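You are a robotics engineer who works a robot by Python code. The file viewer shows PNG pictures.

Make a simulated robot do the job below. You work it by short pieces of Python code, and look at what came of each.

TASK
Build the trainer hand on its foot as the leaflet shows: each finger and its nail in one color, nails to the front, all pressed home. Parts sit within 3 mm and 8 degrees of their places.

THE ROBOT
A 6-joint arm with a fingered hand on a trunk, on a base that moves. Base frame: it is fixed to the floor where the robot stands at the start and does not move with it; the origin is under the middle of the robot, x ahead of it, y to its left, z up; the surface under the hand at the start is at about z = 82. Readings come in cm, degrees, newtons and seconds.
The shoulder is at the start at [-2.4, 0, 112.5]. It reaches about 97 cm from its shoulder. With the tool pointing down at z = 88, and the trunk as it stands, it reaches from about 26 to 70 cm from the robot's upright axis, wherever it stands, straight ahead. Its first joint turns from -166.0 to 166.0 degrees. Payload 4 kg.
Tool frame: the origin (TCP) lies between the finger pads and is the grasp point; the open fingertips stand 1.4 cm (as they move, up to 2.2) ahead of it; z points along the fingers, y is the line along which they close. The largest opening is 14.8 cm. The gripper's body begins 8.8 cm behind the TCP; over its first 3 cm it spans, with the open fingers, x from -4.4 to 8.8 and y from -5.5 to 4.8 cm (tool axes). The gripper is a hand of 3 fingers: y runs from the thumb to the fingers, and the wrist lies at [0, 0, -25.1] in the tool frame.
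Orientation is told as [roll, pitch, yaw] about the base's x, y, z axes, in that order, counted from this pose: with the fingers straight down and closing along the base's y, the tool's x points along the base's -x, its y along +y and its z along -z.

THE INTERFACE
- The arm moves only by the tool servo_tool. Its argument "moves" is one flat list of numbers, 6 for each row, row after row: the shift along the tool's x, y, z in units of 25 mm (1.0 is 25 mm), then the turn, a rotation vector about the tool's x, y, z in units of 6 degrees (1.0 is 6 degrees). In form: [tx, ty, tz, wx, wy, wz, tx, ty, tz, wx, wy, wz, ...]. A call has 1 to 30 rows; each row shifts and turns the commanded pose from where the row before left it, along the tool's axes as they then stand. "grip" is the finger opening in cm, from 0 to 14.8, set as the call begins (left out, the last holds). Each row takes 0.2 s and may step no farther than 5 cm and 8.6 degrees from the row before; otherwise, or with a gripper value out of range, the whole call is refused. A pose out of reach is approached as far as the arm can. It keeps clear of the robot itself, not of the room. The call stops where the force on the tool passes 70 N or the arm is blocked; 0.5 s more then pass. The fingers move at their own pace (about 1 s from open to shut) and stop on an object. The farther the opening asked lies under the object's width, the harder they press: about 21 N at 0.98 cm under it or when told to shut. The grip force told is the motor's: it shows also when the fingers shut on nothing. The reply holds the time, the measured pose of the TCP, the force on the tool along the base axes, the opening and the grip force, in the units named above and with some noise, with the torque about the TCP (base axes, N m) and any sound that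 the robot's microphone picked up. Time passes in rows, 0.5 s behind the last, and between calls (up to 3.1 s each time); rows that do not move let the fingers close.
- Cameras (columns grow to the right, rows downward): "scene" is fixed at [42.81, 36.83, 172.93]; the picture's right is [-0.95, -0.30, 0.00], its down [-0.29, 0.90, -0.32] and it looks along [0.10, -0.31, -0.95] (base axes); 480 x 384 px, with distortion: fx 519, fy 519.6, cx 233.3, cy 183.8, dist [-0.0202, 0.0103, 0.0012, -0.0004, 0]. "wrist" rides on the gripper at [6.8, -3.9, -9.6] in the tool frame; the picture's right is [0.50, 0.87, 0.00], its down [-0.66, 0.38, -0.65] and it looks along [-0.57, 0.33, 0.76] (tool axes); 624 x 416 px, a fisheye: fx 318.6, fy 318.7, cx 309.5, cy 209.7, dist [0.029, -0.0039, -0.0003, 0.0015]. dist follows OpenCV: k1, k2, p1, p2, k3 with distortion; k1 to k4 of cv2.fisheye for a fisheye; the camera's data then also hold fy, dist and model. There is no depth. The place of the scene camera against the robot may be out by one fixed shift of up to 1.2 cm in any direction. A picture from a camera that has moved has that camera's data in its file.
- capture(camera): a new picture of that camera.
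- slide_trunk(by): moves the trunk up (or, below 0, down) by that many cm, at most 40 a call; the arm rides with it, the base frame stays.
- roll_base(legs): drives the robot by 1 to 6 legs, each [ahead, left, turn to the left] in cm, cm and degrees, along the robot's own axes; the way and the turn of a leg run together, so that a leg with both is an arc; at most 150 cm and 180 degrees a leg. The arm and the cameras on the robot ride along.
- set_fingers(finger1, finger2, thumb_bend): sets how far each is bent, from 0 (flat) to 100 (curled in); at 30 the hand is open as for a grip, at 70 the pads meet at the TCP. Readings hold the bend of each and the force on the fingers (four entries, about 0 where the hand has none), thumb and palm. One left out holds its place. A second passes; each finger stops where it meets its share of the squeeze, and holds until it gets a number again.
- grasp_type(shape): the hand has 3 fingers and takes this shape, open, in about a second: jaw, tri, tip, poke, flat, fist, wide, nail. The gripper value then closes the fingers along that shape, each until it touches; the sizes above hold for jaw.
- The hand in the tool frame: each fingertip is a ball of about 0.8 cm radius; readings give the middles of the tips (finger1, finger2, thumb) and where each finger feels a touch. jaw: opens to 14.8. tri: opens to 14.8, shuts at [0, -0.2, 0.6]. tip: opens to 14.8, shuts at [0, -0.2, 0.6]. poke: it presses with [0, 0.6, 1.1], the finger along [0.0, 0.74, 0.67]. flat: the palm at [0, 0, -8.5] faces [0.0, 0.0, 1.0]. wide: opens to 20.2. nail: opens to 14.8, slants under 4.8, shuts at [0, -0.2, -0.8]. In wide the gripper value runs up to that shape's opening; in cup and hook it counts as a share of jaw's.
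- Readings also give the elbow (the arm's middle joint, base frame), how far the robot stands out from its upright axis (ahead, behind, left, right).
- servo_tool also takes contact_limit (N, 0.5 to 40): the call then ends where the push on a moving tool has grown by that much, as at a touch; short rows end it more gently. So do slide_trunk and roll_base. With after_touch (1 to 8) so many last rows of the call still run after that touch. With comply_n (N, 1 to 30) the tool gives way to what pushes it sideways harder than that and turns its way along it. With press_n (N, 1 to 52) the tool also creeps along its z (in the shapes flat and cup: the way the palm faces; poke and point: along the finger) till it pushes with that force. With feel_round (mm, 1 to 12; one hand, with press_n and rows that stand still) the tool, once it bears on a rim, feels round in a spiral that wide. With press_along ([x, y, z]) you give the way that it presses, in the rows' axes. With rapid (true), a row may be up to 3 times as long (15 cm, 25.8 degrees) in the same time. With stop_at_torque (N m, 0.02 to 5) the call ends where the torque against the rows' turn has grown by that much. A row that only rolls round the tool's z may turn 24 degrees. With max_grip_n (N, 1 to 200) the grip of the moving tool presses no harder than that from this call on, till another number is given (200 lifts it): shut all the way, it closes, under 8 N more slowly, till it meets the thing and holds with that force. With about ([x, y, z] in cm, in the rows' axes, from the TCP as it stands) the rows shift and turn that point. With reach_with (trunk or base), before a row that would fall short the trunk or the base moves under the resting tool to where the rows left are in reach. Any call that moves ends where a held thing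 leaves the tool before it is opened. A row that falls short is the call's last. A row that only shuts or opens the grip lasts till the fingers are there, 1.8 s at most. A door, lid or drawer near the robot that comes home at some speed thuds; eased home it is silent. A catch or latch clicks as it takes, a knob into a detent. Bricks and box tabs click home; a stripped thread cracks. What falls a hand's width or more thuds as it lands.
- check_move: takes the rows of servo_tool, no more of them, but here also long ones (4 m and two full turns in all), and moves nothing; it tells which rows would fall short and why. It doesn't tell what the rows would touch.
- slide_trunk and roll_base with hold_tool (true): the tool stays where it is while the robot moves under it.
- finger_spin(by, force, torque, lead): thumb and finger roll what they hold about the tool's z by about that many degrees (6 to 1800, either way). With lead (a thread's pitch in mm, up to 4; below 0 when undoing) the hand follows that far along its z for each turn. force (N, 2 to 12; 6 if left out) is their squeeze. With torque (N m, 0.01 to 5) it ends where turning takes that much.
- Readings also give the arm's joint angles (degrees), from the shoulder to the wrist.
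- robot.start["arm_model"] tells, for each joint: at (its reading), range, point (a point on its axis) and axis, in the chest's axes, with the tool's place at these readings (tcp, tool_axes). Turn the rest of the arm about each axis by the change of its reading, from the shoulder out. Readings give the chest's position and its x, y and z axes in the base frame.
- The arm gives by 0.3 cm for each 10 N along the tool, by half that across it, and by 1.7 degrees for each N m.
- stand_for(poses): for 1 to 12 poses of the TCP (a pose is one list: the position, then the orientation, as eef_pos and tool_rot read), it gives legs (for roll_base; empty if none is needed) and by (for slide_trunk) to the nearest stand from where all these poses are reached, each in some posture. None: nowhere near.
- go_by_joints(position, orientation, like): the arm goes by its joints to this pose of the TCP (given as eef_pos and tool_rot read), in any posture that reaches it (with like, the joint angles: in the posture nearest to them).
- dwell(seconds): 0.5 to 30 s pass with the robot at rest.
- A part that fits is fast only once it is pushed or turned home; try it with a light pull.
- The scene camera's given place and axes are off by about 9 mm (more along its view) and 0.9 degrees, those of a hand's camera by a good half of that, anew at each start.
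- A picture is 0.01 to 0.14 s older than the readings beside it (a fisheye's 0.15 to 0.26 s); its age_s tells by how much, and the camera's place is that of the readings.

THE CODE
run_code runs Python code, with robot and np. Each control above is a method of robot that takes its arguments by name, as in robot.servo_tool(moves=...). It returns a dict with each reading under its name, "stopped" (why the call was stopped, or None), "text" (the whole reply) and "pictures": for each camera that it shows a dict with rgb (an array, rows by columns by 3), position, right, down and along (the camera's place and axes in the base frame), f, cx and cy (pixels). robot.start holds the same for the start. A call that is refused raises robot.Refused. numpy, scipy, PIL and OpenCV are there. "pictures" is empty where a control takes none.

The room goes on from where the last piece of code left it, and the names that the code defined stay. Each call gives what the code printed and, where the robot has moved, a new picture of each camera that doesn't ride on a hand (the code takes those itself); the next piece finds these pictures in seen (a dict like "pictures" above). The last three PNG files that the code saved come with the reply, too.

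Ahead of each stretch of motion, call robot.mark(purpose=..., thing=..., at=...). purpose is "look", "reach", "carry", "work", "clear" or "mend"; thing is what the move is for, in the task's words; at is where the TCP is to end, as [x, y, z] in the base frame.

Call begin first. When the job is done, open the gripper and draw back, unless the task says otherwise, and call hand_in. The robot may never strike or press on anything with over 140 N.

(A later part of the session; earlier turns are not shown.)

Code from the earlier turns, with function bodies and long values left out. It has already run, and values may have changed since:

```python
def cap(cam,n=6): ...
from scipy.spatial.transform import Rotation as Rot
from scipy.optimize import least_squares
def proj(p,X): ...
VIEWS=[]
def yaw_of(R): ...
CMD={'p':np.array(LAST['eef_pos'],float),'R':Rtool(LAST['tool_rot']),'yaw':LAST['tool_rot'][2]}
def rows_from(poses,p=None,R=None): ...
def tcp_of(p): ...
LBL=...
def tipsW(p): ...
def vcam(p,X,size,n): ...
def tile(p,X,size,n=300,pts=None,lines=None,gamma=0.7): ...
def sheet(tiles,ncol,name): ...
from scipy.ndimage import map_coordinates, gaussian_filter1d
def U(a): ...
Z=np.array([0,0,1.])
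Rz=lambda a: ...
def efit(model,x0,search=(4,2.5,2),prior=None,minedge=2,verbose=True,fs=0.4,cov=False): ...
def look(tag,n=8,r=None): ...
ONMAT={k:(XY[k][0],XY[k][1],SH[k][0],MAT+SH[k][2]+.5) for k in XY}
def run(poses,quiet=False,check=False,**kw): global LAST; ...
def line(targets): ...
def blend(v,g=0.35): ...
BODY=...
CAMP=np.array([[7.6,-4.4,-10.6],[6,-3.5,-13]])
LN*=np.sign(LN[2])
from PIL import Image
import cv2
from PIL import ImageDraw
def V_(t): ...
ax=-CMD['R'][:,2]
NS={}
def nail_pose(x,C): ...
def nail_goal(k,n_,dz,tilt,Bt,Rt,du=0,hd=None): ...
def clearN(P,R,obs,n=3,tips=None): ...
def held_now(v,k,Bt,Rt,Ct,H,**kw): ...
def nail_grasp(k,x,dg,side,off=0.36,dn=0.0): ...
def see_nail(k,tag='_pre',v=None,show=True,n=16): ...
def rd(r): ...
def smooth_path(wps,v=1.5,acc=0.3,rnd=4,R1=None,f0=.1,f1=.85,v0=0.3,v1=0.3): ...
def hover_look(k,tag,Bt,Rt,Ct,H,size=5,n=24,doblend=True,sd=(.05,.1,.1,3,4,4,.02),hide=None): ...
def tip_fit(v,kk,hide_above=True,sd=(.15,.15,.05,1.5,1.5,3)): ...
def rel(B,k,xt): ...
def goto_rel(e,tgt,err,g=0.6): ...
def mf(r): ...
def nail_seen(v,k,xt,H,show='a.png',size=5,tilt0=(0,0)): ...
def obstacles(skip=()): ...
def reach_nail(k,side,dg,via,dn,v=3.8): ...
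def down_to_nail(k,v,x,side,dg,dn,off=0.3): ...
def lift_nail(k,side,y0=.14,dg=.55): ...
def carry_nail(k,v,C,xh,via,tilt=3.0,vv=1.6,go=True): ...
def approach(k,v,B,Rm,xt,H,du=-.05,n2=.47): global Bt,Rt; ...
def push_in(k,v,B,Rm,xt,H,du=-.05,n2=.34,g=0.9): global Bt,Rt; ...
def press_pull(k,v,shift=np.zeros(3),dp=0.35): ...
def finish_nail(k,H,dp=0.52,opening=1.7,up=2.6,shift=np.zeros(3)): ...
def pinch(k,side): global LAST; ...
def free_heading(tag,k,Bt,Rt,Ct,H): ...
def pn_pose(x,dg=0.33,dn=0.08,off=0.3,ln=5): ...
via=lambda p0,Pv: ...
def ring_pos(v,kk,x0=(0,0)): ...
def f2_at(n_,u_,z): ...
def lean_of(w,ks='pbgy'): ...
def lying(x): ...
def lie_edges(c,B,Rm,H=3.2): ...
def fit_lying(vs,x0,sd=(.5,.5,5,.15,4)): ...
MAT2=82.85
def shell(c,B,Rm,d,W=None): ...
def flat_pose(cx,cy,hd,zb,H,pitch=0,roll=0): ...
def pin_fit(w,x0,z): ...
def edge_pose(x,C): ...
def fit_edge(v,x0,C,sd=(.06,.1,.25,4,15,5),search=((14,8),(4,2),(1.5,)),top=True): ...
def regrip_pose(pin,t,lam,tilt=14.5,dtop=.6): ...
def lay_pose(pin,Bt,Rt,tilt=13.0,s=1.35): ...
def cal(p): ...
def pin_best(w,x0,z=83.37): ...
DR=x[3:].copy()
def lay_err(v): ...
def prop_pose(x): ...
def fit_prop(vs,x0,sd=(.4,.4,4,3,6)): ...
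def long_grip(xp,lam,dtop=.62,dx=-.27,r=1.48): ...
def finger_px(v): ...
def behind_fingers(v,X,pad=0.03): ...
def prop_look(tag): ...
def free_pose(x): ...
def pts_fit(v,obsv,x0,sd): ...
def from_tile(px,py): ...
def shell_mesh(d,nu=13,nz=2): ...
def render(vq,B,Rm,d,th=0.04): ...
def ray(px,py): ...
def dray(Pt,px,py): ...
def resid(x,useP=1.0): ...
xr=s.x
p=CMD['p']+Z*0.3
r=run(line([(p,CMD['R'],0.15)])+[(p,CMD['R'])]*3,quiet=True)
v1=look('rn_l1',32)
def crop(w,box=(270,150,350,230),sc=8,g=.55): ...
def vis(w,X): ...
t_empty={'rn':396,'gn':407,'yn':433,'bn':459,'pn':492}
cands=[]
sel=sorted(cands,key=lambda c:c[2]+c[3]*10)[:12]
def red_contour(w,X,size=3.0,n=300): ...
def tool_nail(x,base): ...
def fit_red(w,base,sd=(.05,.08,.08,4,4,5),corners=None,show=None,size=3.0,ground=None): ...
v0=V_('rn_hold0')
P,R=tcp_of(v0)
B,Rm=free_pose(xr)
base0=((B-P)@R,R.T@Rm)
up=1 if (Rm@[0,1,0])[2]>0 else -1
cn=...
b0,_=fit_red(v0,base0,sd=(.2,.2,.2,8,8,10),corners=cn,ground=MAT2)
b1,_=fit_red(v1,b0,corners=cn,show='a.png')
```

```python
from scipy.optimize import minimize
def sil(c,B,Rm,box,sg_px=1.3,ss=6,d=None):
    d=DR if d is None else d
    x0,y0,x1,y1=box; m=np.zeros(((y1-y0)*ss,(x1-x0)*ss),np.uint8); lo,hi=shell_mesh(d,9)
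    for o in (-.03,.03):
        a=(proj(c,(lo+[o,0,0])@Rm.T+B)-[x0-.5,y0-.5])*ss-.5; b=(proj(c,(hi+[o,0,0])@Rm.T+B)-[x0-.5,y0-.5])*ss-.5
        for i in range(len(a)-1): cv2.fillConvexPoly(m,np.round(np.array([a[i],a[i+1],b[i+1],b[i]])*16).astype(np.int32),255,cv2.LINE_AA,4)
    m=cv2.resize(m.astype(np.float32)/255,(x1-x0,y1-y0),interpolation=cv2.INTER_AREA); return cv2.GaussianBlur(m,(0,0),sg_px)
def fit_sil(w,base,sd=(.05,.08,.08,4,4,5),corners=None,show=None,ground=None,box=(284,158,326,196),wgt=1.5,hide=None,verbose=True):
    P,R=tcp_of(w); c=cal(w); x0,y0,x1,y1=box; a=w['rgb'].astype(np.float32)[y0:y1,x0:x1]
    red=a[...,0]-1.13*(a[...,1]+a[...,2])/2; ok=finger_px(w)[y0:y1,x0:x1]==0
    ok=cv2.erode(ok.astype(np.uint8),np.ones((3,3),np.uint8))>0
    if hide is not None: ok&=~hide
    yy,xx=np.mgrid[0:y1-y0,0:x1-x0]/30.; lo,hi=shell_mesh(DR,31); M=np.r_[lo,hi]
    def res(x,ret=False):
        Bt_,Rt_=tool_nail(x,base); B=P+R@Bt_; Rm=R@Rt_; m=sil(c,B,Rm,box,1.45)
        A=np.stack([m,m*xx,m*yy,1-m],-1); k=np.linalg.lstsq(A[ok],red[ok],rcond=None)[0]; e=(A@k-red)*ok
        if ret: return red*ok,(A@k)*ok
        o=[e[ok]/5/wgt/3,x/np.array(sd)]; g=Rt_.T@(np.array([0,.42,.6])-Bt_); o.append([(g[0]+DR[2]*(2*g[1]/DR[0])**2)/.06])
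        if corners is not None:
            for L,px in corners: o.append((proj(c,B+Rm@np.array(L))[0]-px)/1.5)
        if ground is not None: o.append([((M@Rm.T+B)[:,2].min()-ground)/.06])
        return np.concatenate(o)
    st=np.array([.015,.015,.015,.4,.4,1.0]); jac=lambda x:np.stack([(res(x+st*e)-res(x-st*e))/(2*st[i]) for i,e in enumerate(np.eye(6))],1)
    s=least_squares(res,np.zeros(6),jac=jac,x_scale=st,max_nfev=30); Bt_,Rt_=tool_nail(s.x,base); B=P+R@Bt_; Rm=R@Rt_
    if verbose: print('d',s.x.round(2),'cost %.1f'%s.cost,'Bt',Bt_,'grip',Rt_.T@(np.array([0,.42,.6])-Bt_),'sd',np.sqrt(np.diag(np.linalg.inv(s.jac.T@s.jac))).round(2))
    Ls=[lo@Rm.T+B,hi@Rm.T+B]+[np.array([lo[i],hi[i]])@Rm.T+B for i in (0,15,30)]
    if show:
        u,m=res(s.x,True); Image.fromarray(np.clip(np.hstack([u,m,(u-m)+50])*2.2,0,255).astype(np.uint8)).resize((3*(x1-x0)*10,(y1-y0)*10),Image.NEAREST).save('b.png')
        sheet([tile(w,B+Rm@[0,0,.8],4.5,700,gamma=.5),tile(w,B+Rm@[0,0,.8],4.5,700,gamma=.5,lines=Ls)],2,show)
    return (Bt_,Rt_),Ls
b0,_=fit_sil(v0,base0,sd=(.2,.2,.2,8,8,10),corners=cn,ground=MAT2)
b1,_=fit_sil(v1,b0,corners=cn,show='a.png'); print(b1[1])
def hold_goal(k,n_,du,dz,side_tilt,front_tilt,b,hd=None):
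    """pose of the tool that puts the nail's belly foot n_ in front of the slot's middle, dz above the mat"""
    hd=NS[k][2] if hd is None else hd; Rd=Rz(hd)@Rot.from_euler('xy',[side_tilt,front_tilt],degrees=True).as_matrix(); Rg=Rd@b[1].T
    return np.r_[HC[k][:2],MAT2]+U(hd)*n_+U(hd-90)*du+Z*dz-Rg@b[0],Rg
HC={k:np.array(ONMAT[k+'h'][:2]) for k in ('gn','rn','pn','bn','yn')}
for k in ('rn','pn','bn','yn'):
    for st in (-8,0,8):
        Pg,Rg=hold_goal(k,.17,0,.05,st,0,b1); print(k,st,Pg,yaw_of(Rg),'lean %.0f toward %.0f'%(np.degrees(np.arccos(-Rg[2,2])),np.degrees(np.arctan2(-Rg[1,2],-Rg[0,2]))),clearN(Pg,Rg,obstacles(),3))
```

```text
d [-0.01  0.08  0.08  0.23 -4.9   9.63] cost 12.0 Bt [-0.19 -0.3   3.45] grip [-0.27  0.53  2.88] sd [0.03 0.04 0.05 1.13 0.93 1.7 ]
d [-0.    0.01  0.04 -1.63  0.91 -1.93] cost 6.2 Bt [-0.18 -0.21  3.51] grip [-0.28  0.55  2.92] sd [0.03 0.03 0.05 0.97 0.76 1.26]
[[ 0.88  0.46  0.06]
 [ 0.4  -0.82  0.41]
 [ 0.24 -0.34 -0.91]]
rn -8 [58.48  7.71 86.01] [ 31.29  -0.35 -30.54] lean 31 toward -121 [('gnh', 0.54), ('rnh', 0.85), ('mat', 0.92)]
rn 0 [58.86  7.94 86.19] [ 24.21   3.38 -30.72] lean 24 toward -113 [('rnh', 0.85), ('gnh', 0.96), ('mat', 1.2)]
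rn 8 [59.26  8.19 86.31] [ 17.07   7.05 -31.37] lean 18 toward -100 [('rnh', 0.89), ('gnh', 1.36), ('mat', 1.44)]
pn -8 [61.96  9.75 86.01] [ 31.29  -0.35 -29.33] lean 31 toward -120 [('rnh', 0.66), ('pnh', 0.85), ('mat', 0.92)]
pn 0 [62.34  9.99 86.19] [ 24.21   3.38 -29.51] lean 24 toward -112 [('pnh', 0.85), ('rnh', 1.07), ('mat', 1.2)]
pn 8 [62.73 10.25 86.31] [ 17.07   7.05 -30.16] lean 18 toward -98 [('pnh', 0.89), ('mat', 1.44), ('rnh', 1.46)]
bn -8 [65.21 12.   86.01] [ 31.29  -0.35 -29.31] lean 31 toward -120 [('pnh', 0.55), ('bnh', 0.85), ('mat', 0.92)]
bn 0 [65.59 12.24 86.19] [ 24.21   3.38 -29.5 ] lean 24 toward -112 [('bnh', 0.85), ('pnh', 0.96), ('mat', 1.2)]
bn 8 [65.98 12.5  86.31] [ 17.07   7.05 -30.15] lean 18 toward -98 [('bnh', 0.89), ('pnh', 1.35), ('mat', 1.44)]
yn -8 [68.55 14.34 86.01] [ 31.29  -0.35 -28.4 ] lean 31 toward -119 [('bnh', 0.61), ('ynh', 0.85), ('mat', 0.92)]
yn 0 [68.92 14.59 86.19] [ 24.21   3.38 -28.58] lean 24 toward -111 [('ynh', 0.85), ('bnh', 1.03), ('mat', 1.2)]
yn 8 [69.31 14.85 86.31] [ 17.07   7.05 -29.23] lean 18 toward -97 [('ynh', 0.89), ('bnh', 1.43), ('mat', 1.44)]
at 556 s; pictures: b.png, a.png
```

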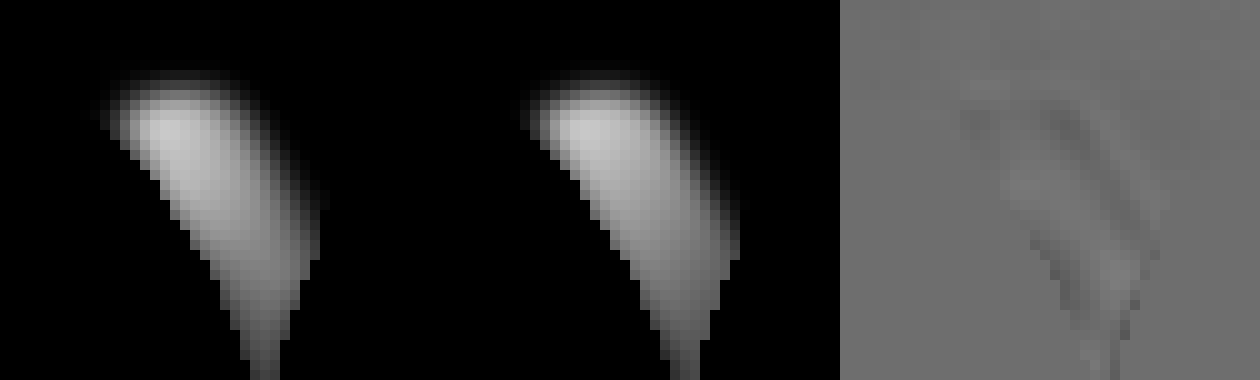

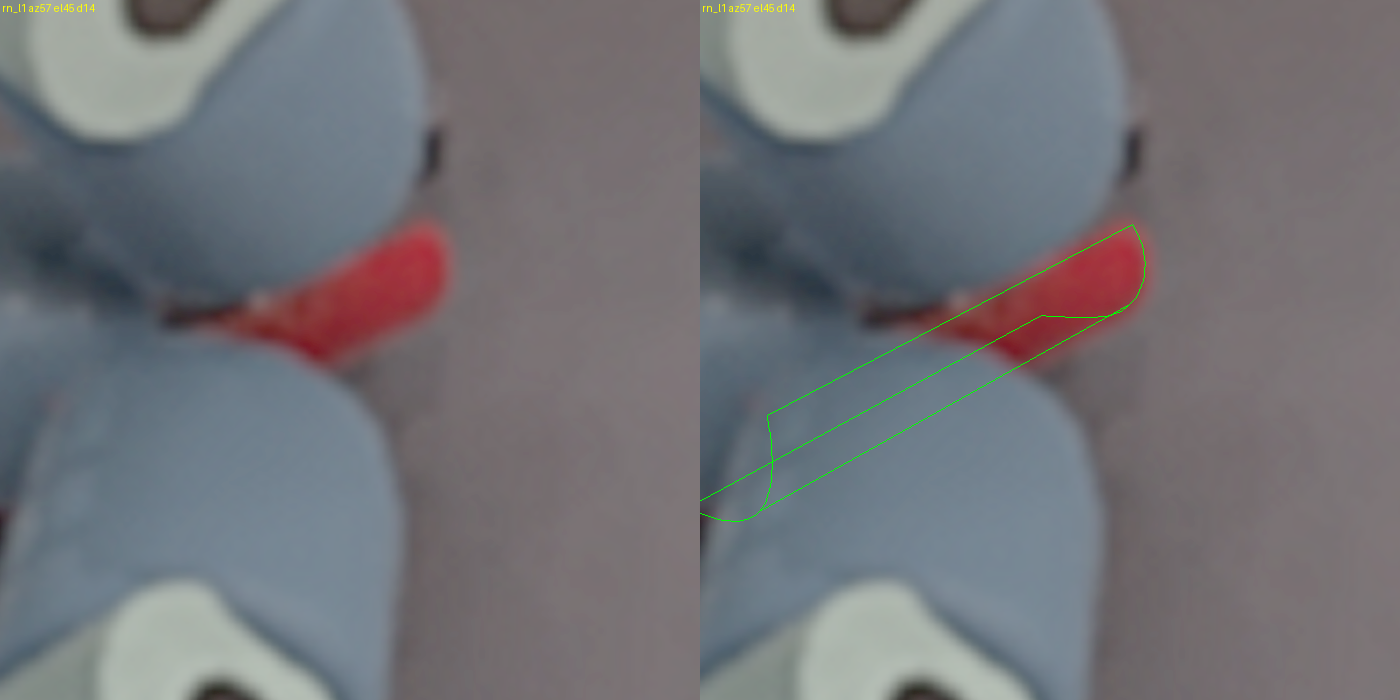

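```python
LAST=r=robot.dwell(seconds=1.5); rd(r)
v2=look('rn_l2',32)
b2,_=fit_sil(v2,b1,corners=cn)
b1b,_=fit_sil(v1,b1,corners=cn)
A=crop(v1,(275,155,355,245)); B_=crop(v2,(275,155,355,245))
sheet([A,B_,np.clip(128+3*(B_.astype(int)-A.astype(int)),0,255).astype(np.uint8)],3,'a.png')
```

```text
t 557.3 bend [70.0, 70.0, 68.0] ff [2.4, 2.5, 0.0] tips [[0.7, 0.45, 0.66], [-0.73, 0.46, 0.65], [0.0, -1.18, 0.59]] touch [[0.26, 0.57, 0.59], [-0.16, 0.39, 0.57], -] [-0.09, -0.09, 0.1] None
d [-0.01  0.    0.02 -0.13 -0.09 -0.19] cost 5.7 Bt [-0.19 -0.2   3.53] grip [-0.28  0.56  2.94] sd [0.03 0.04 0.05 0.95 0.71 1.27]
d [-0.01  0.    0.02 -0.11 -0.05 -0.27] cost 5.8 Bt [-0.19 -0.2   3.53] grip [-0.28  0.56  2.94] sd [0.03 0.04 0.05 0.95 0.71 1.27]
at 557 s; pictures: scene, a.png
```

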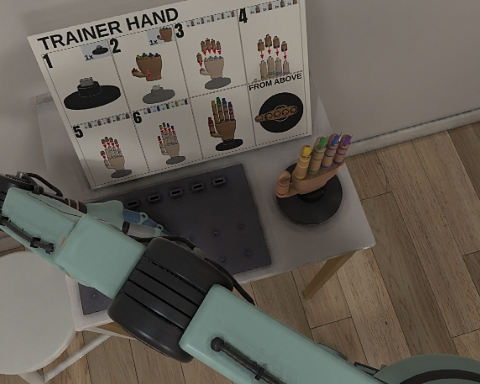

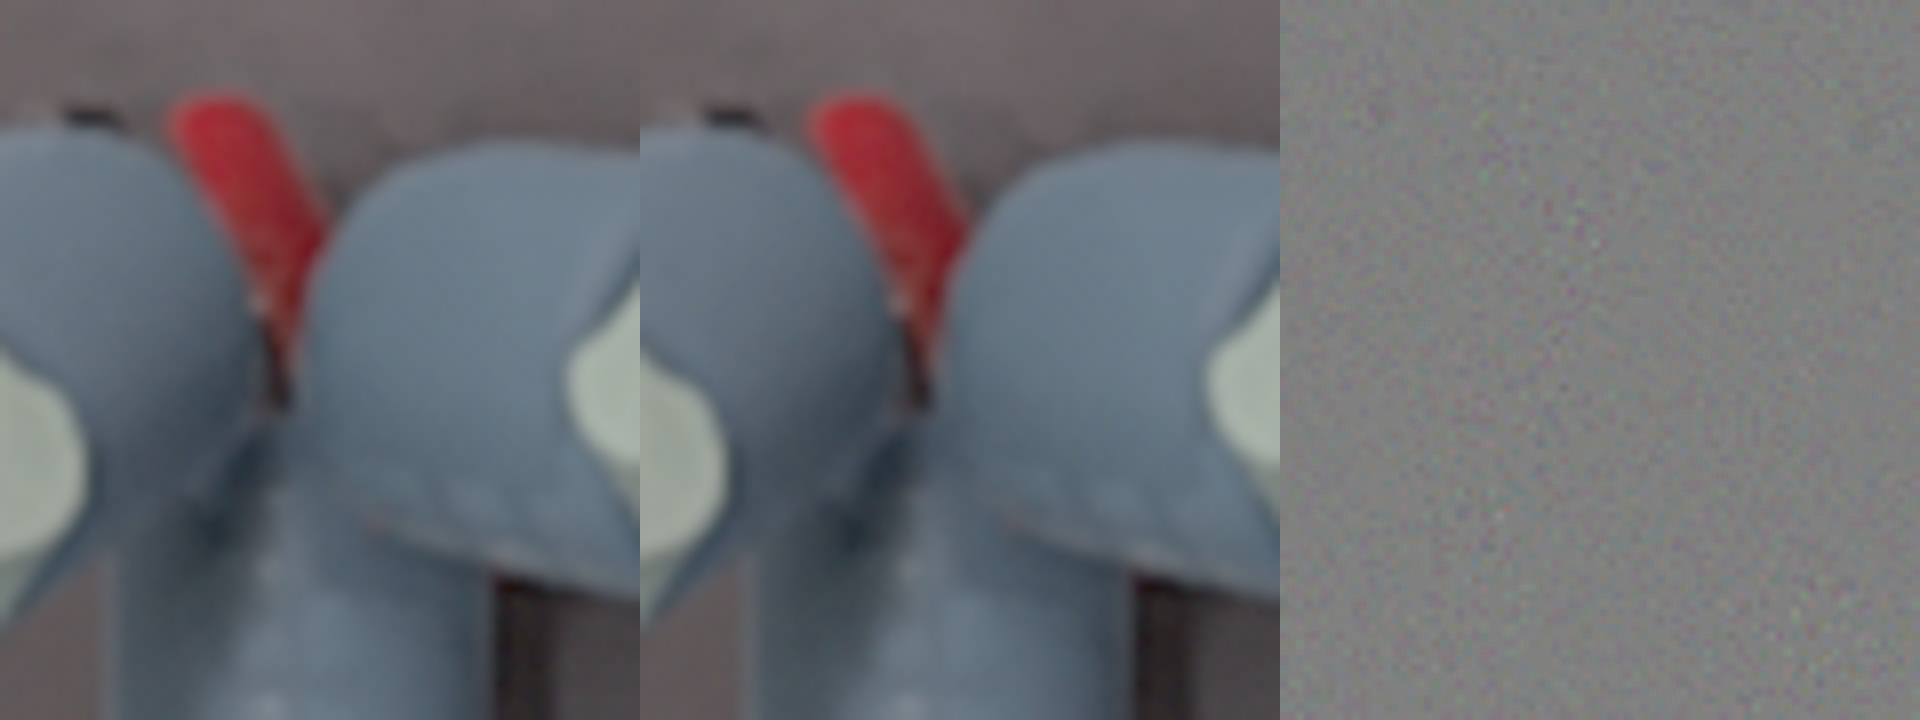

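```python
print(LBL,LN,BODY.min(0),BODY.max(0),CAMP)
b=b1
for k in ('pn','bn','yn'):
  for st in (0,6):
    Pg,Rg=hold_goal(k,.17,0,1.2,st,0,b)
    print(k,st,'leaflet along tool',[round(float((Pg-Z*1.1-Rg[:,2]*d-LBL)@LN),1) for d in (5,10,15,20,25,30)])
    poses=smooth_path([CMD['p']+Z*3.5,Pg+Z*2.5,Pg],v=.9,acc=.15,rnd=3,R1=Rg,f0=.12,f1=.88)
    rows=np.array(rows_from(poses)).reshape(-1,6); print(len(poses),'max turn',np.linalg.norm(rows[:,3:],axis=1).max()*6,robot.check_move(moves=rows_from(poses[:30]))['text'][:200])
    lo,hi=shell_mesh(DR); M=np.r_[lo,hi]@b[1].T+b[0]
    print('nail low',np.round([(M@Q.T+q)[:,2].min() for q,Q in poses],1),min((clearN(q,Q,obstacles(),1)[0] for q,Q in poses),key=lambda t:t[1]))
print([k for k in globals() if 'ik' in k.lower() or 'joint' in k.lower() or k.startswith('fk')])
```

```text
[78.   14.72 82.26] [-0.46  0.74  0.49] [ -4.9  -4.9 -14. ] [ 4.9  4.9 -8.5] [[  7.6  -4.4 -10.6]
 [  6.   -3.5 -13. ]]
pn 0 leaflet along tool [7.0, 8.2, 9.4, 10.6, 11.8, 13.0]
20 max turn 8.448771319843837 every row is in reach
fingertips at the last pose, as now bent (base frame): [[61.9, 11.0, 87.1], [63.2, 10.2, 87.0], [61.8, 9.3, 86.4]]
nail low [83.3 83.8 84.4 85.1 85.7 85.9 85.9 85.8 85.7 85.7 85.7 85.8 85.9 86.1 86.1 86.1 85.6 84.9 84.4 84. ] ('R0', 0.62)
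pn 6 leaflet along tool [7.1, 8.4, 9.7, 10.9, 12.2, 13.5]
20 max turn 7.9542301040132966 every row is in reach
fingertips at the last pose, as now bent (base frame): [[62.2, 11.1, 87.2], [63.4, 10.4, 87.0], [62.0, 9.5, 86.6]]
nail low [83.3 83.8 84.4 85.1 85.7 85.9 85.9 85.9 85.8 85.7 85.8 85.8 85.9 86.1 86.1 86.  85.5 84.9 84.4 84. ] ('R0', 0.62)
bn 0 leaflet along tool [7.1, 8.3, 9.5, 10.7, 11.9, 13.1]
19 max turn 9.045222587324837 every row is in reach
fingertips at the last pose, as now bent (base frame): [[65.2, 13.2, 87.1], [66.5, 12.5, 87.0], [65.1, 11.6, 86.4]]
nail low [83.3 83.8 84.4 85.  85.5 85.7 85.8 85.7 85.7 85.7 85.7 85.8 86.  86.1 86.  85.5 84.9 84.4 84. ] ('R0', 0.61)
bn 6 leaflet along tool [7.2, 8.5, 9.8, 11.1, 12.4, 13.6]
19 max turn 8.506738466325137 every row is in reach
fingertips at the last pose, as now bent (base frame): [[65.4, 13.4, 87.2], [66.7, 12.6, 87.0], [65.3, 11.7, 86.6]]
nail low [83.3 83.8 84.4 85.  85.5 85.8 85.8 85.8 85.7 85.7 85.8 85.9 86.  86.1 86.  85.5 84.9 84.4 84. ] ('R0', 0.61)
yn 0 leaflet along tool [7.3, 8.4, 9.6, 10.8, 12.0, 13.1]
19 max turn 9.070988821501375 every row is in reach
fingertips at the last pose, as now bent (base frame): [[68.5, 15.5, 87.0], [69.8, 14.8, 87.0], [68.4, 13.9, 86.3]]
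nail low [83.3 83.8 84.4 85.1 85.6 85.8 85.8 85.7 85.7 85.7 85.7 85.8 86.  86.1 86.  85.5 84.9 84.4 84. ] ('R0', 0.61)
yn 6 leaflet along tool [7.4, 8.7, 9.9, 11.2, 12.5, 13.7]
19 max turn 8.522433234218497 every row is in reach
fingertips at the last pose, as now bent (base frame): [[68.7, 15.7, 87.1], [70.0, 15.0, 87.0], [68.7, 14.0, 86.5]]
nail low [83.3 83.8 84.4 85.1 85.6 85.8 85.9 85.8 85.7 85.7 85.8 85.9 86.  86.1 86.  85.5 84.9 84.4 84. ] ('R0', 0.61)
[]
at 557 s; pictures: scene
```

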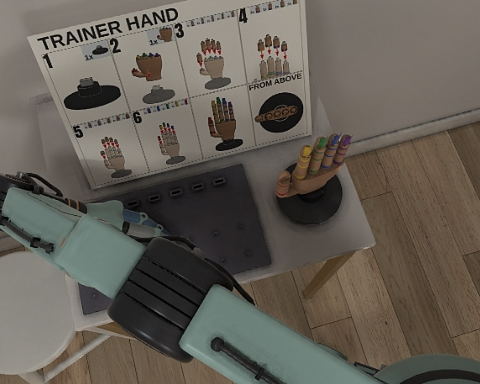

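```python
HK='bn'; Pg,Rg=hold_goal(HK,.17,0,1.25,-5,0,b)
poses=smooth_path([CMD['p']+Z*3.2,Pg+Z*2.2,Pg],v=.65,acc=.12,rnd=3,R1=Rg,f0=.12,f1=.88,v0=.2,v1=.2)
rows=np.array(rows_from(poses)).reshape(-1,6); print(len(poses),'max turn',np.linalg.norm(rows[:,3:],axis=1).max()*6)
M=np.r_[shell_mesh(DR)]@b[1].T+b[0]; print(np.round([(M@Q.T+q)[:,2].min() for q,Q in poses],1),min((clearN(q,Q,obstacles(),1)[0] for q,Q in poses),key=lambda t:t[1]))
robot.mark(purpose='mend',thing='red nail',at=(Pg-Z*1.2).tolist())
r=run(poses+[poses[-1]]*2,check=True); rd(r)
v3=look('rn_hov',32); blend(v3)
def holder_lines(k,x=(0,0,0),zt=0.7):
    hd=NS[k][2]+x[2]; C_=np.r_[HC[k][:2]+np.array(x[:2]),MAT2+zt]; a,u=U(hd),U(hd-90)
    rc=lambda l,w,dz=0:np.array([C_+u*l*i+a*w*j+Z*dz for i,j in ((1,1),(1,-1),(-1,-1),(-1,1),(1,1))])
    return [rc(.735,.225),rc(1.04,.53),rc(1.04,.53,-zt)]
b3,Ls=fit_sil(v3,b,corners=cn)
X=np.r_[HC[HK][:2],MAT2+1.0]
sheet([tile(v3,X,4,750,gamma=.5),tile(v3,X,4,750,gamma=.5,lines=Ls+holder_lines(HK))],2,'a.png')
```

```text
24 max turn 7.207237052571542
[83.2 83.5 84.  84.6 85.  85.3 85.5 85.5 85.4 85.4 85.3 85.3 85.3 85.4 85.5 85.6 85.8 85.9 85.9 85.7 85.2 84.7 84.3 84.1] ('R0', 0.51)
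t 562.6 [65.33, 12.06, 87.3] [28.6, 1.2, -29.7] F [-0.1, 0.9, -1.2] open 0.29 ff [2.5, 2.4, 0.0]  | mean force: [-0.26, -0.35, -0.31] | touch: [[0.25, 0.45, 0.6], [-0.16, 0.53, 0.6], -]
t 562.6 bend [70.0, 70.0, 68.0] ff [2.5, 2.4, 0.0] tips [[0.7, 0.45, 0.66], [-0.73, 0.46, 0.65], [0.0, -1.18, 0.59]] touch [[0.25, 0.45, 0.6], [-0.16, 0.53, 0.6], -] [-0.26, -0.35, -0.31] None
pose err [ 0.03 -0.01  0.09] [ 0.04 -0.06  0.25]
d [-0.01 -0.01  0.02 -0.37  1.46 -2.63] cost 16.0 Bt [-0.14 -0.19  3.53] grip [-0.28  0.55  2.94] sd [0.03 0.04 0.05 1.03 0.99 1.93]
at 563 s; pictures: scene, a.png
```

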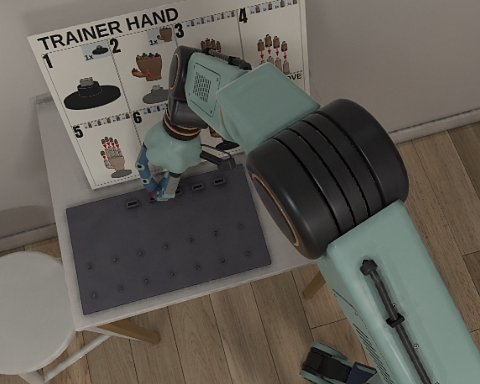

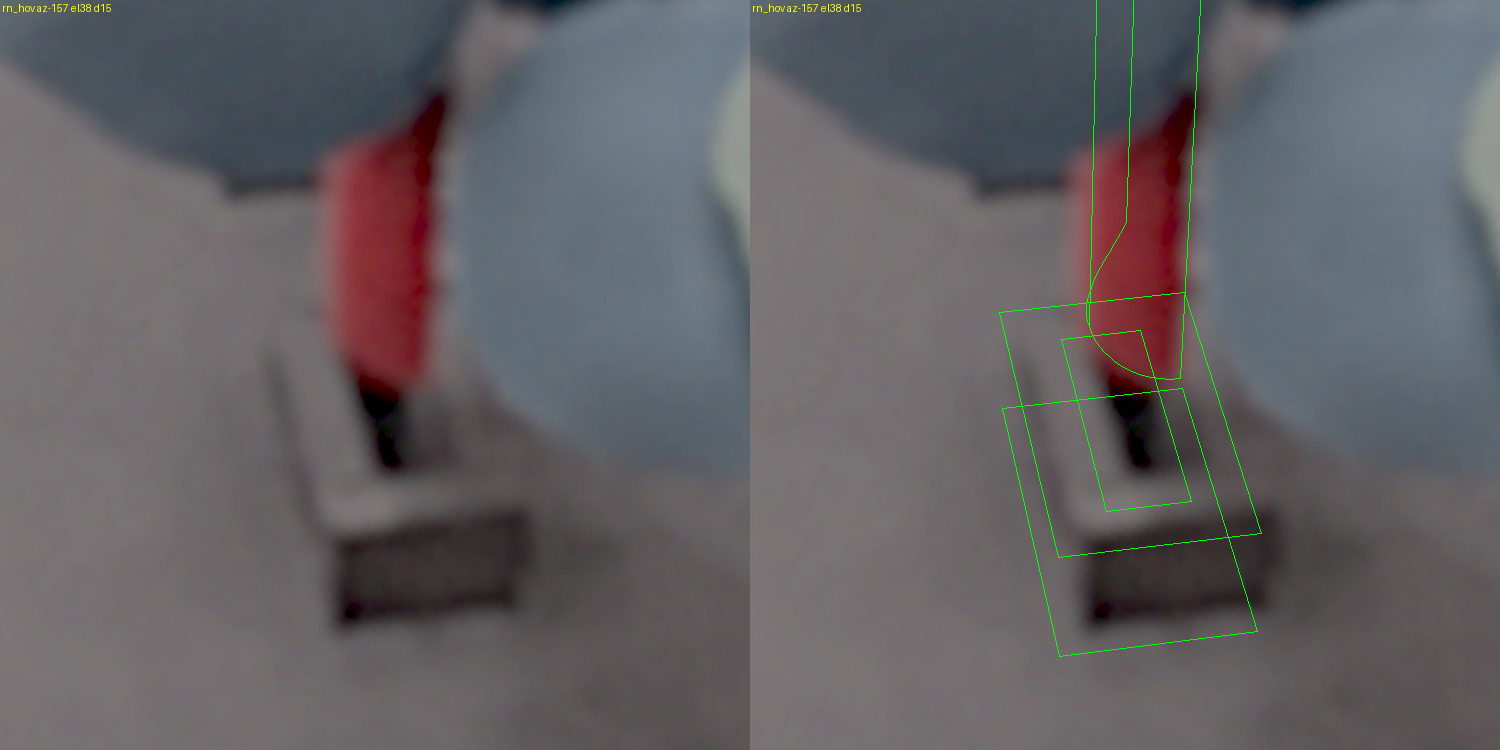

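```python
s1=cap('scene',48); s1['tag']='scene'
X=np.r_[HC[HK][:2],MAT2+1.0]
P,R=tcp_of(v3); lo,hi=shell_mesh(DR); B=P+R@b3[0]; Rm=R@b3[1]
sheet([tile(s1,X,9,750,gamma=.5),tile(s1,X,9,750,gamma=.5,lines=Ls+holder_lines(HK)[:2]+holder_lines('yn')[:2]+holder_lines('pn')[:2],pts=tipsW(v3))],2,'a.png')
sheet([tile(v3,X,7,1000,gamma=.5)],1,'b.png')
```

```text
at 563 s; pictures: a.png, b.png
```

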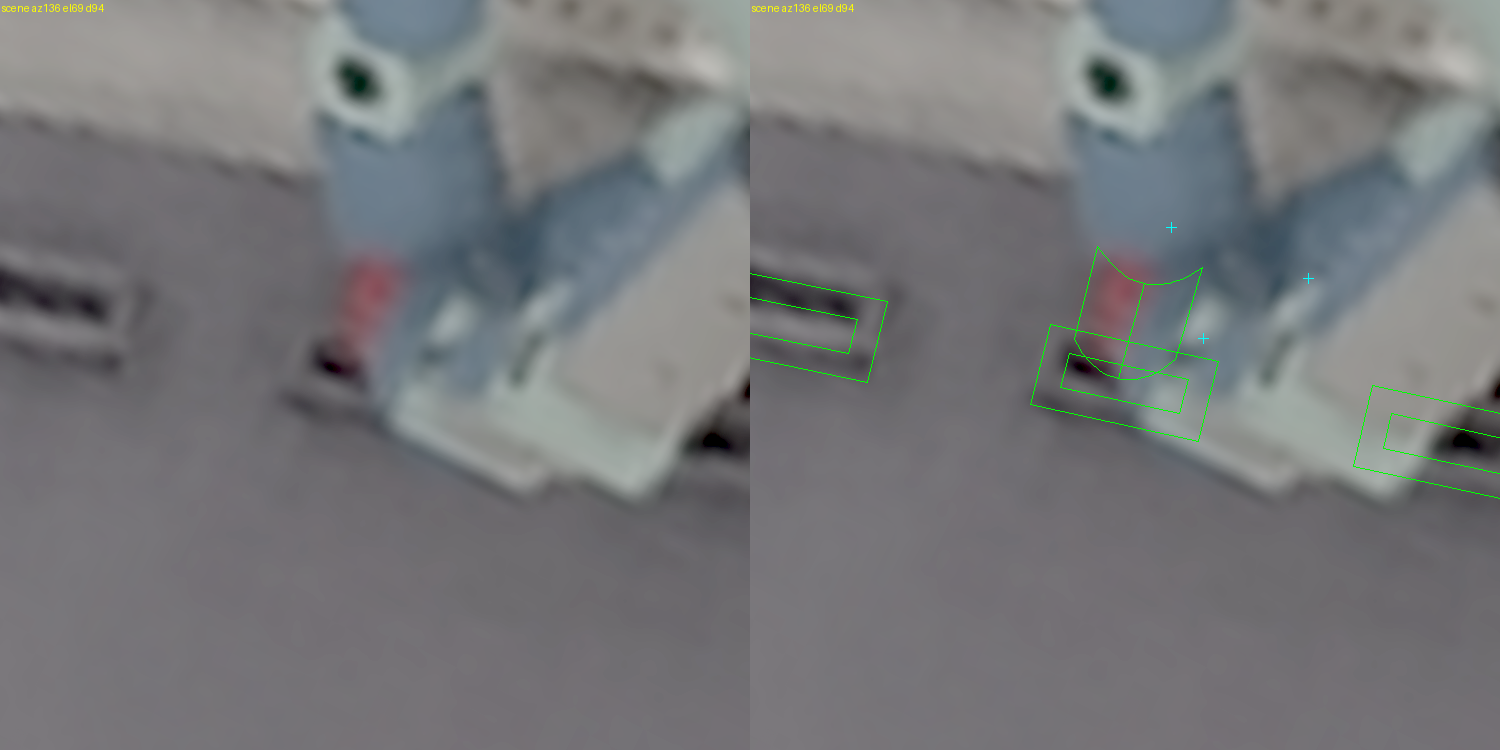

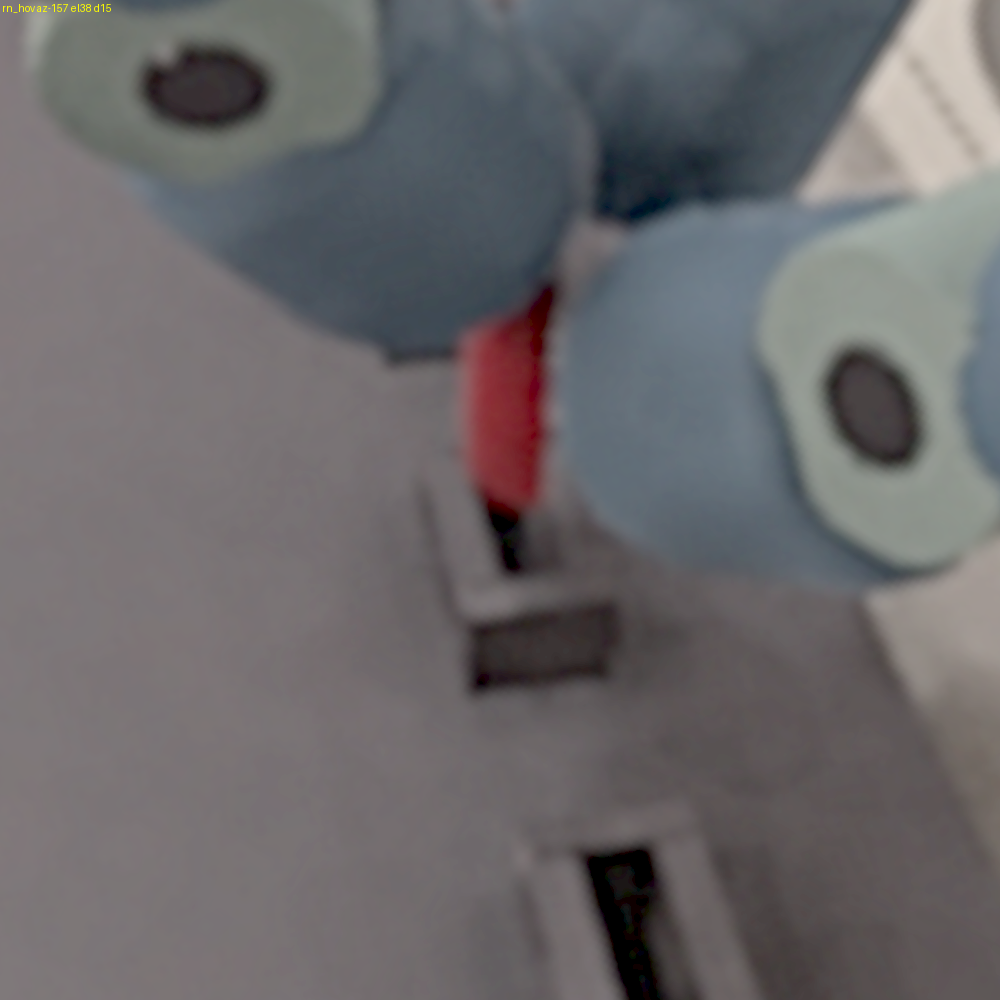

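```python
def hold_model(c,k,x,dims=(.735,.225,1.04,.53,.7),parts='all'):
    l,w,L,W,h=dims; hd=NS[k][2]+x[3]; a,u=U(hd),U(hd-90); C_=np.r_[HC[k][:2],MAT2+h]+a*x[0]+u*x[1]+Z*x[2]
    p=lambda i,j,dz=0:C_+u*i+a*j+Z*dz; seg=lambda A,B_,n=14:np.linspace(A,B_,n)
    E={'sf':(seg(p(-l+.1,w),p(l-.1,w),20),C_,'dark'),'sb':(seg(p(-l+.1,-w),p(l-.1,-w),20),C_,'dark'),
       'sn':(seg(p(-l,w-.07),p(-l,-w+.07),8),C_,'dark'),'sx':(seg(p(l,w-.07),p(l,-w+.07),8),C_,'dark'),
       'nt':(seg(p(-L,W-.1),p(-L,-W+.1)),p(-L,0,-h/2),'dark'),'nb':(seg(p(-L,W-.1,-h),p(-L,-W+.1,-h)),p(-L,0,-h/2),'dark'),
       'nf':(seg(p(-L,W,-.1),p(-L,W,-h+.1),10),p(-L,0,-h/2),'dark'),'nk':(seg(p(-L,-W,-.1),p(-L,-W,-h+.1),10),p(-L,0,-h/2),'dark')}
    return [(c,E[q][0],E[q][1],E[q][2],1.0) for q in (E if parts=='all' else parts)]
c=cal(v3)
def m2(x):
    d=(x[4],x[5],x[6],x[7],x[8])
    mb=hold_model(c,'bn',x[:4],d,('sf','sn','nt','nb','nf','nk')); mb[0]=mb[0][:4]+(np.r_[np.ones(9),np.zeros(11)],); mb[1]=mb[1][:4]+(np.r_[np.ones(4),np.zeros(4)],)
    return mb+hold_model(c,'pn',x[:4]+np.r_[x[9:11],0,0],d,('sf','sb','sn','sx','nt','nb','nf','nk'))
x0=np.array([-.12,.25,0,0,.735,.225,1.04,.53,.7,0,0])
xq=efit(m2,x0,search=(4,3,2),prior=lambda x:(x-x0)/np.array([.3,.4,.3,1,.04,.04,.04,.04,.08,.1,.1])*.6,minedge=.8)
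X=np.r_[(HC['bn']+HC['pn'])[:2]/2,MAT2+.5]
sheet([tile(v3,X,7,750,gamma=.5),tile(v3,X,7,750,gamma=.5,lines=[it[1] for it in m2(xq)])],2,'a.png')
print(HC['bn']-HC['pn'],NS['bn'][:2]-NS['pn'][:2])
```

```text
fit [-0.1   0.01  0.16  0.71  0.74  0.23  1.07  0.54  0.73  0.1  -0.02] n 165/180 med|e| 0.09
[3.25 2.25] [3.13 2.3 ]
at 563 s; pictures: a.png
```

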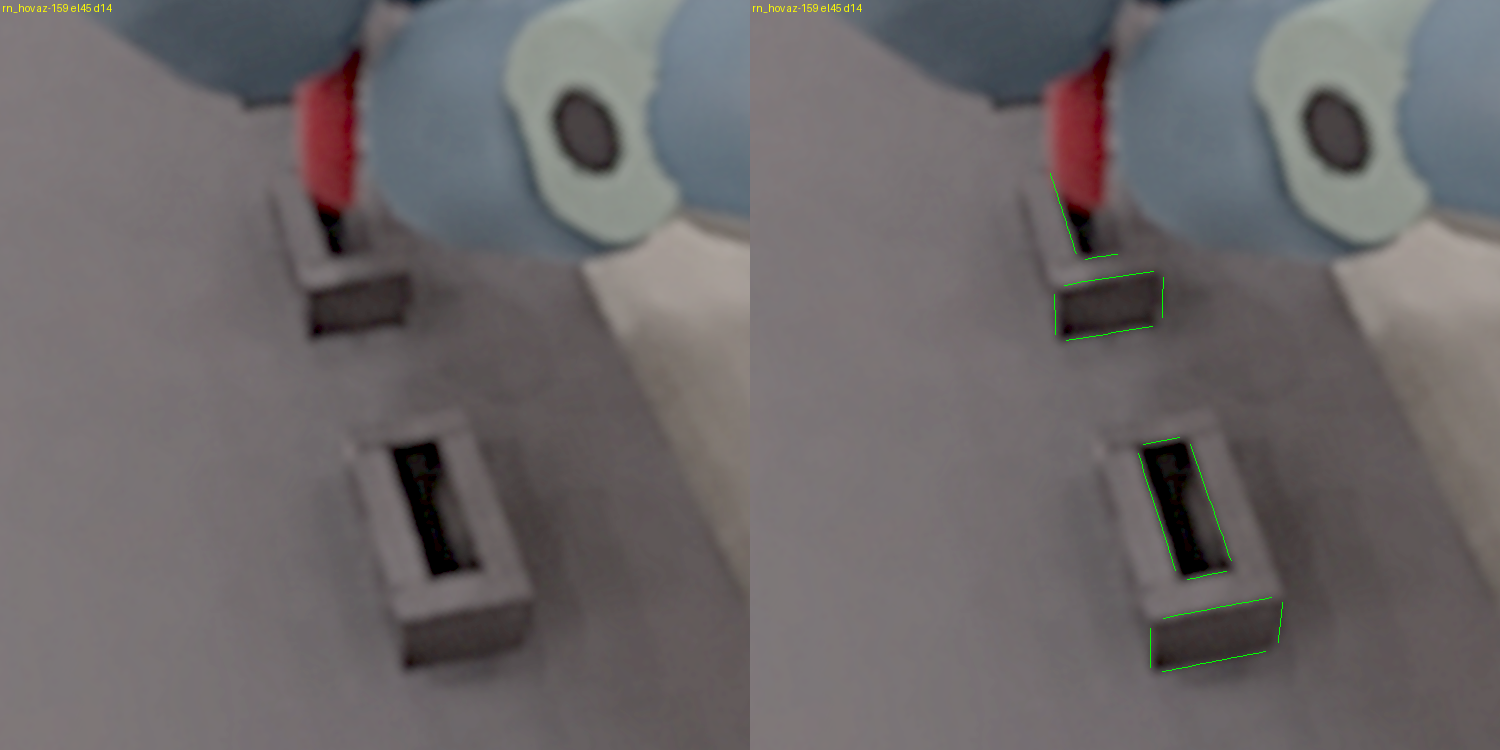

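```python
def profile_img(w,b,zs,name=None):
    P,R=tcp_of(w); c=cal(w); B=P+R@b[0]; Rm=R@b[1]; out=[]
    for z in zs:
        Cn=B+Rm@[-.17,0,z]; a=Cn-c['position']; a/=np.linalg.norm(a); e=np.cross(a,Rm[:,2]); e/=np.linalg.norm(e)
        s=np.arange(-.6,.61,.02); pr=0
        for dz in (-.1,-.05,0,.05,.1):
            uv=proj(c,Cn+np.outer(s,e)+Rm[:,2]*dz); pr=pr+np.stack([map_coordinates(w['rgb'][...,k].astype(float),uv.T[::-1],order=3) for k in range(3)],1)/5
        out.append(pr); al=Rm.T@a; print('z',z,'view angle to width dir %.1f'%np.degrees(np.arctan2(abs(al[0]),abs(al[1]))))
    return s,out
import matplotlib; matplotlib.use('Agg'); import matplotlib.pyplot as plt
fig,ax=plt.subplots(3,2,figsize=(14,11))
for j,w in enumerate((v3,v2)):
    s,prs=profile_img(w,b3,(.35,.6,.85))
    for i,pr in enumerate(prs):
        for k,col in enumerate('rgb'): ax[i,j].plot(s,pr[:,k],col)
        ax[i,j].plot(s,pr[:,0]-1.13*(pr[:,1]+pr[:,2])/2,'k'); ax[i,j].grid(); ax[i,j].set_xticks(np.arange(-.6,.61,.1))
plt.tight_layout(); plt.savefig('a.png',dpi=90); plt.close()
```

```text
Traceback (most recent call last):
  File "code324", line 10, in <module>
    import matplotlib; matplotlib.use('Agg'); import matplotlib.pyplot as plt
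    ^^^^^^^^^^^^^^^^^
ModuleNotFoundError: No module named 'matplotlib'
at 563 s; pictures: none, as the robot has not moved
```

```python
def plot(s,pr,W=700,H=330,ymax=160):
    im=Image.new('RGB',(W,H),'white'); d=ImageDraw.Draw(im); fx=lambda x:(x+.6)/1.2*W; fy=lambda y:H-20-(y/ymax)*(H-30)
    for x in np.arange(-.6,.61,.1): d.line([fx(x),0,fx(x),H],fill=(220,220,220)); d.text((fx(x)+2,H-12),'%.1f'%x,fill=0)
    for k,col in enumerate(((255,0,0),(0,160,0),(0,0,255))): d.line([(fx(x),fy(y)) for x,y in zip(s,pr[:,k])],fill=col,width=2)
    d.line([(fx(x),fy(y)) for x,y in zip(s,pr[:,0]-1.13*(pr[:,1]+pr[:,2])/2)],fill=0,width=2)
    return np.array(im)
T_=[]
pp=[profile_img(w,b3,(.35,.6,.85)) for w in (v3,v2)]
for i in range(3):
    for j in range(2): T_.append(plot(pp[j][0],pp[j][1][i]))
sheet(T_,2,'a.png')
X=np.array([60.0,20.3,83.5])
sheet([tile(V_(t),X,4.5,700,gamma=.55) for t in ('rn_roll0','rn_prop5')],2,'b.png')
```

```text
z 0.35 view angle to width dir 14.0
z 0.6 view angle to width dir 14.0
z 0.85 view angle to width dir 14.0
z 0.35 view angle to width dir 14.0
z 0.6 view angle to width dir 14.0
z 0.85 view angle to width dir 14.0
at 563 s; pictures: a.png, b.png
```

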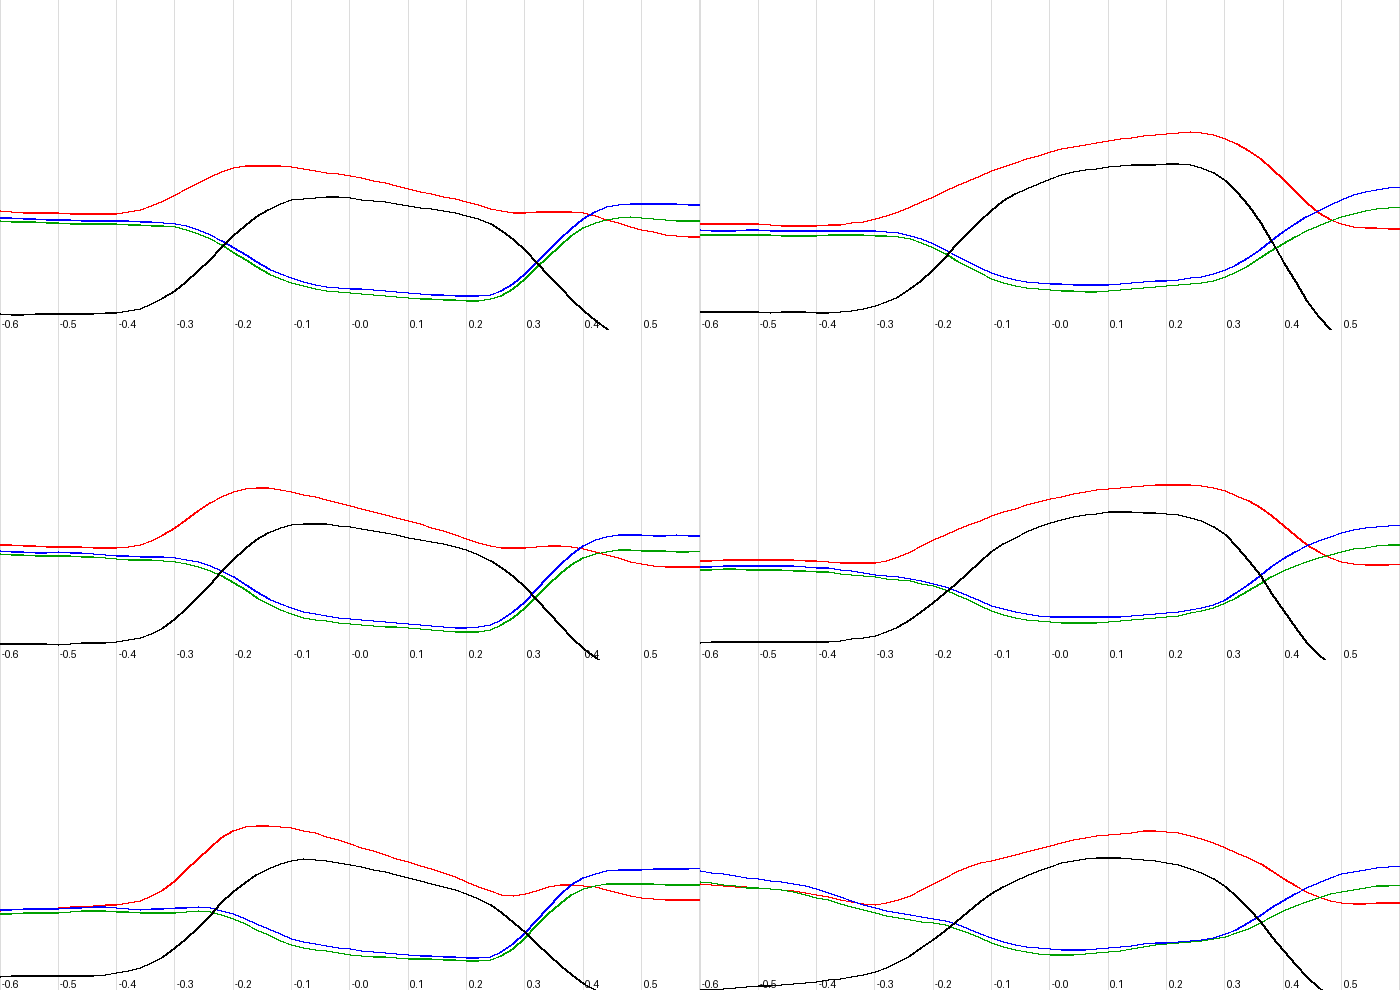

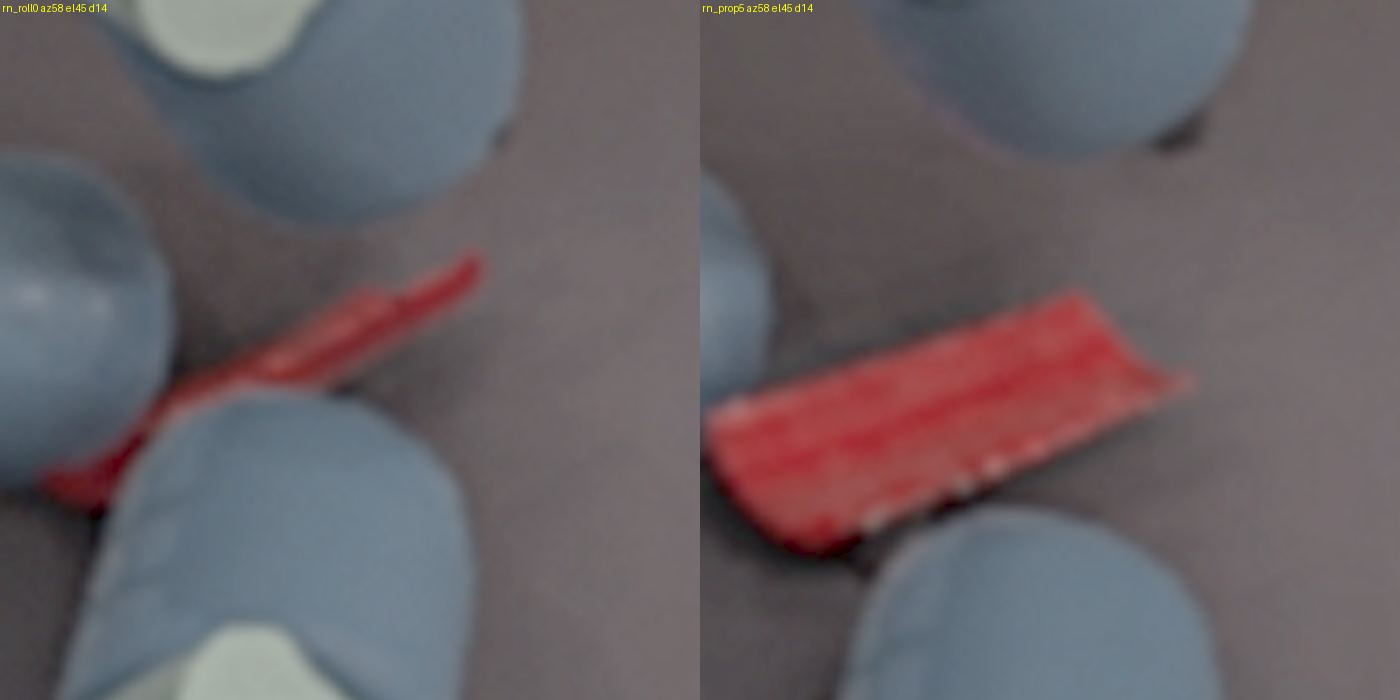

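```python
DR_old=DR.copy(); DR=np.array([1.24,3.30,0.29,0.08])
def view_angle(w,b):
    P,R=tcp_of(w); a=(R@b[1]).T@(P+R@(b[0]+b[1]@[-.15,0,.4])-cal(w)['position']); return np.degrees(np.arctan2(abs(a[0]),abs(a[1])))
cn=[([-DR[2],DR[0]/2,DR[1]],cn[0][1]),([-DR[2],-DR[0]/2,DR[1]],cn[1][1])]
bb,_=fit_sil(v0,base0,sd=(.2,.2,.2,8,8,10),corners=cn,ground=MAT2); print(view_angle(v0,bb))
bb,_=fit_sil(v2,bb,corners=cn); print(view_angle(v2,bb))
bb,Ls=fit_sil(v3,bb,corners=cn,show='a.png'); print(view_angle(v3,bb))
def slot_frame(x=None,k=None):
    x=xq if x is None else x; k=HK if k is None else k; hd=NS[k][2]+x[3]; a,u=U(hd),U(hd-90)
    return np.r_[HC[k][:2],MAT2+x[8]]+a*x[0]+u*x[1]+Z*x[2],np.array([a,u,Z]),hd
def report(w,b,x=None):
    P,R=tcp_of(w); B=P+R@b[0]; Rm=R@b[1]; C_,A,hd=slot_frame(x); e=Rot.from_matrix(Rz(hd).T@Rm).as_euler('ZYX',degrees=True)
    f=lambda L:A@(B+Rm@np.array(L)-C_)
    print('near corner',f([-DR[2],DR[0]/2,DR[3]]),'belly',f([0,0,0]),'far corner',f([-DR[2],-DR[0]/2,DR[3]]),'twist %.1f front %.1f side %.1f'%tuple(e))
report(v3,bb)
```

```text
d [-0.03  0.05  0.01 -0.43 -3.51  7.87] cost 11.2 Bt [-0.17 -0.3   3.39] grip [-0.22  0.49  2.84] sd [0.04 0.04 0.05 1.18 0.87 1.36]
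11.005369302952642
d [-0.01  0.01  0.05 -1.55  1.23 -2.74] cost 6.6 Bt [-0.16 -0.21  3.46] grip [-0.22  0.52  2.88] sd [0.03 0.04 0.05 0.96 0.76 1.21]
14.464380183163186
d [-0.01 -0.01  0.03 -0.52  1.26 -2.12] cost 15.3 Bt [-0.13 -0.19  3.5 ] grip [-0.22  0.52  2.91] sd [0.03 0.04 0.05 1.04 0.97 1.76]
17.244711769130383
near corner [-0.05 -0.6   0.48] belly [ 0.29 -0.    0.47] far corner [0.04 0.63 0.61] twist 4.6 front -0.8 side -5.9
at 563 s; pictures: b.png, a.png
```

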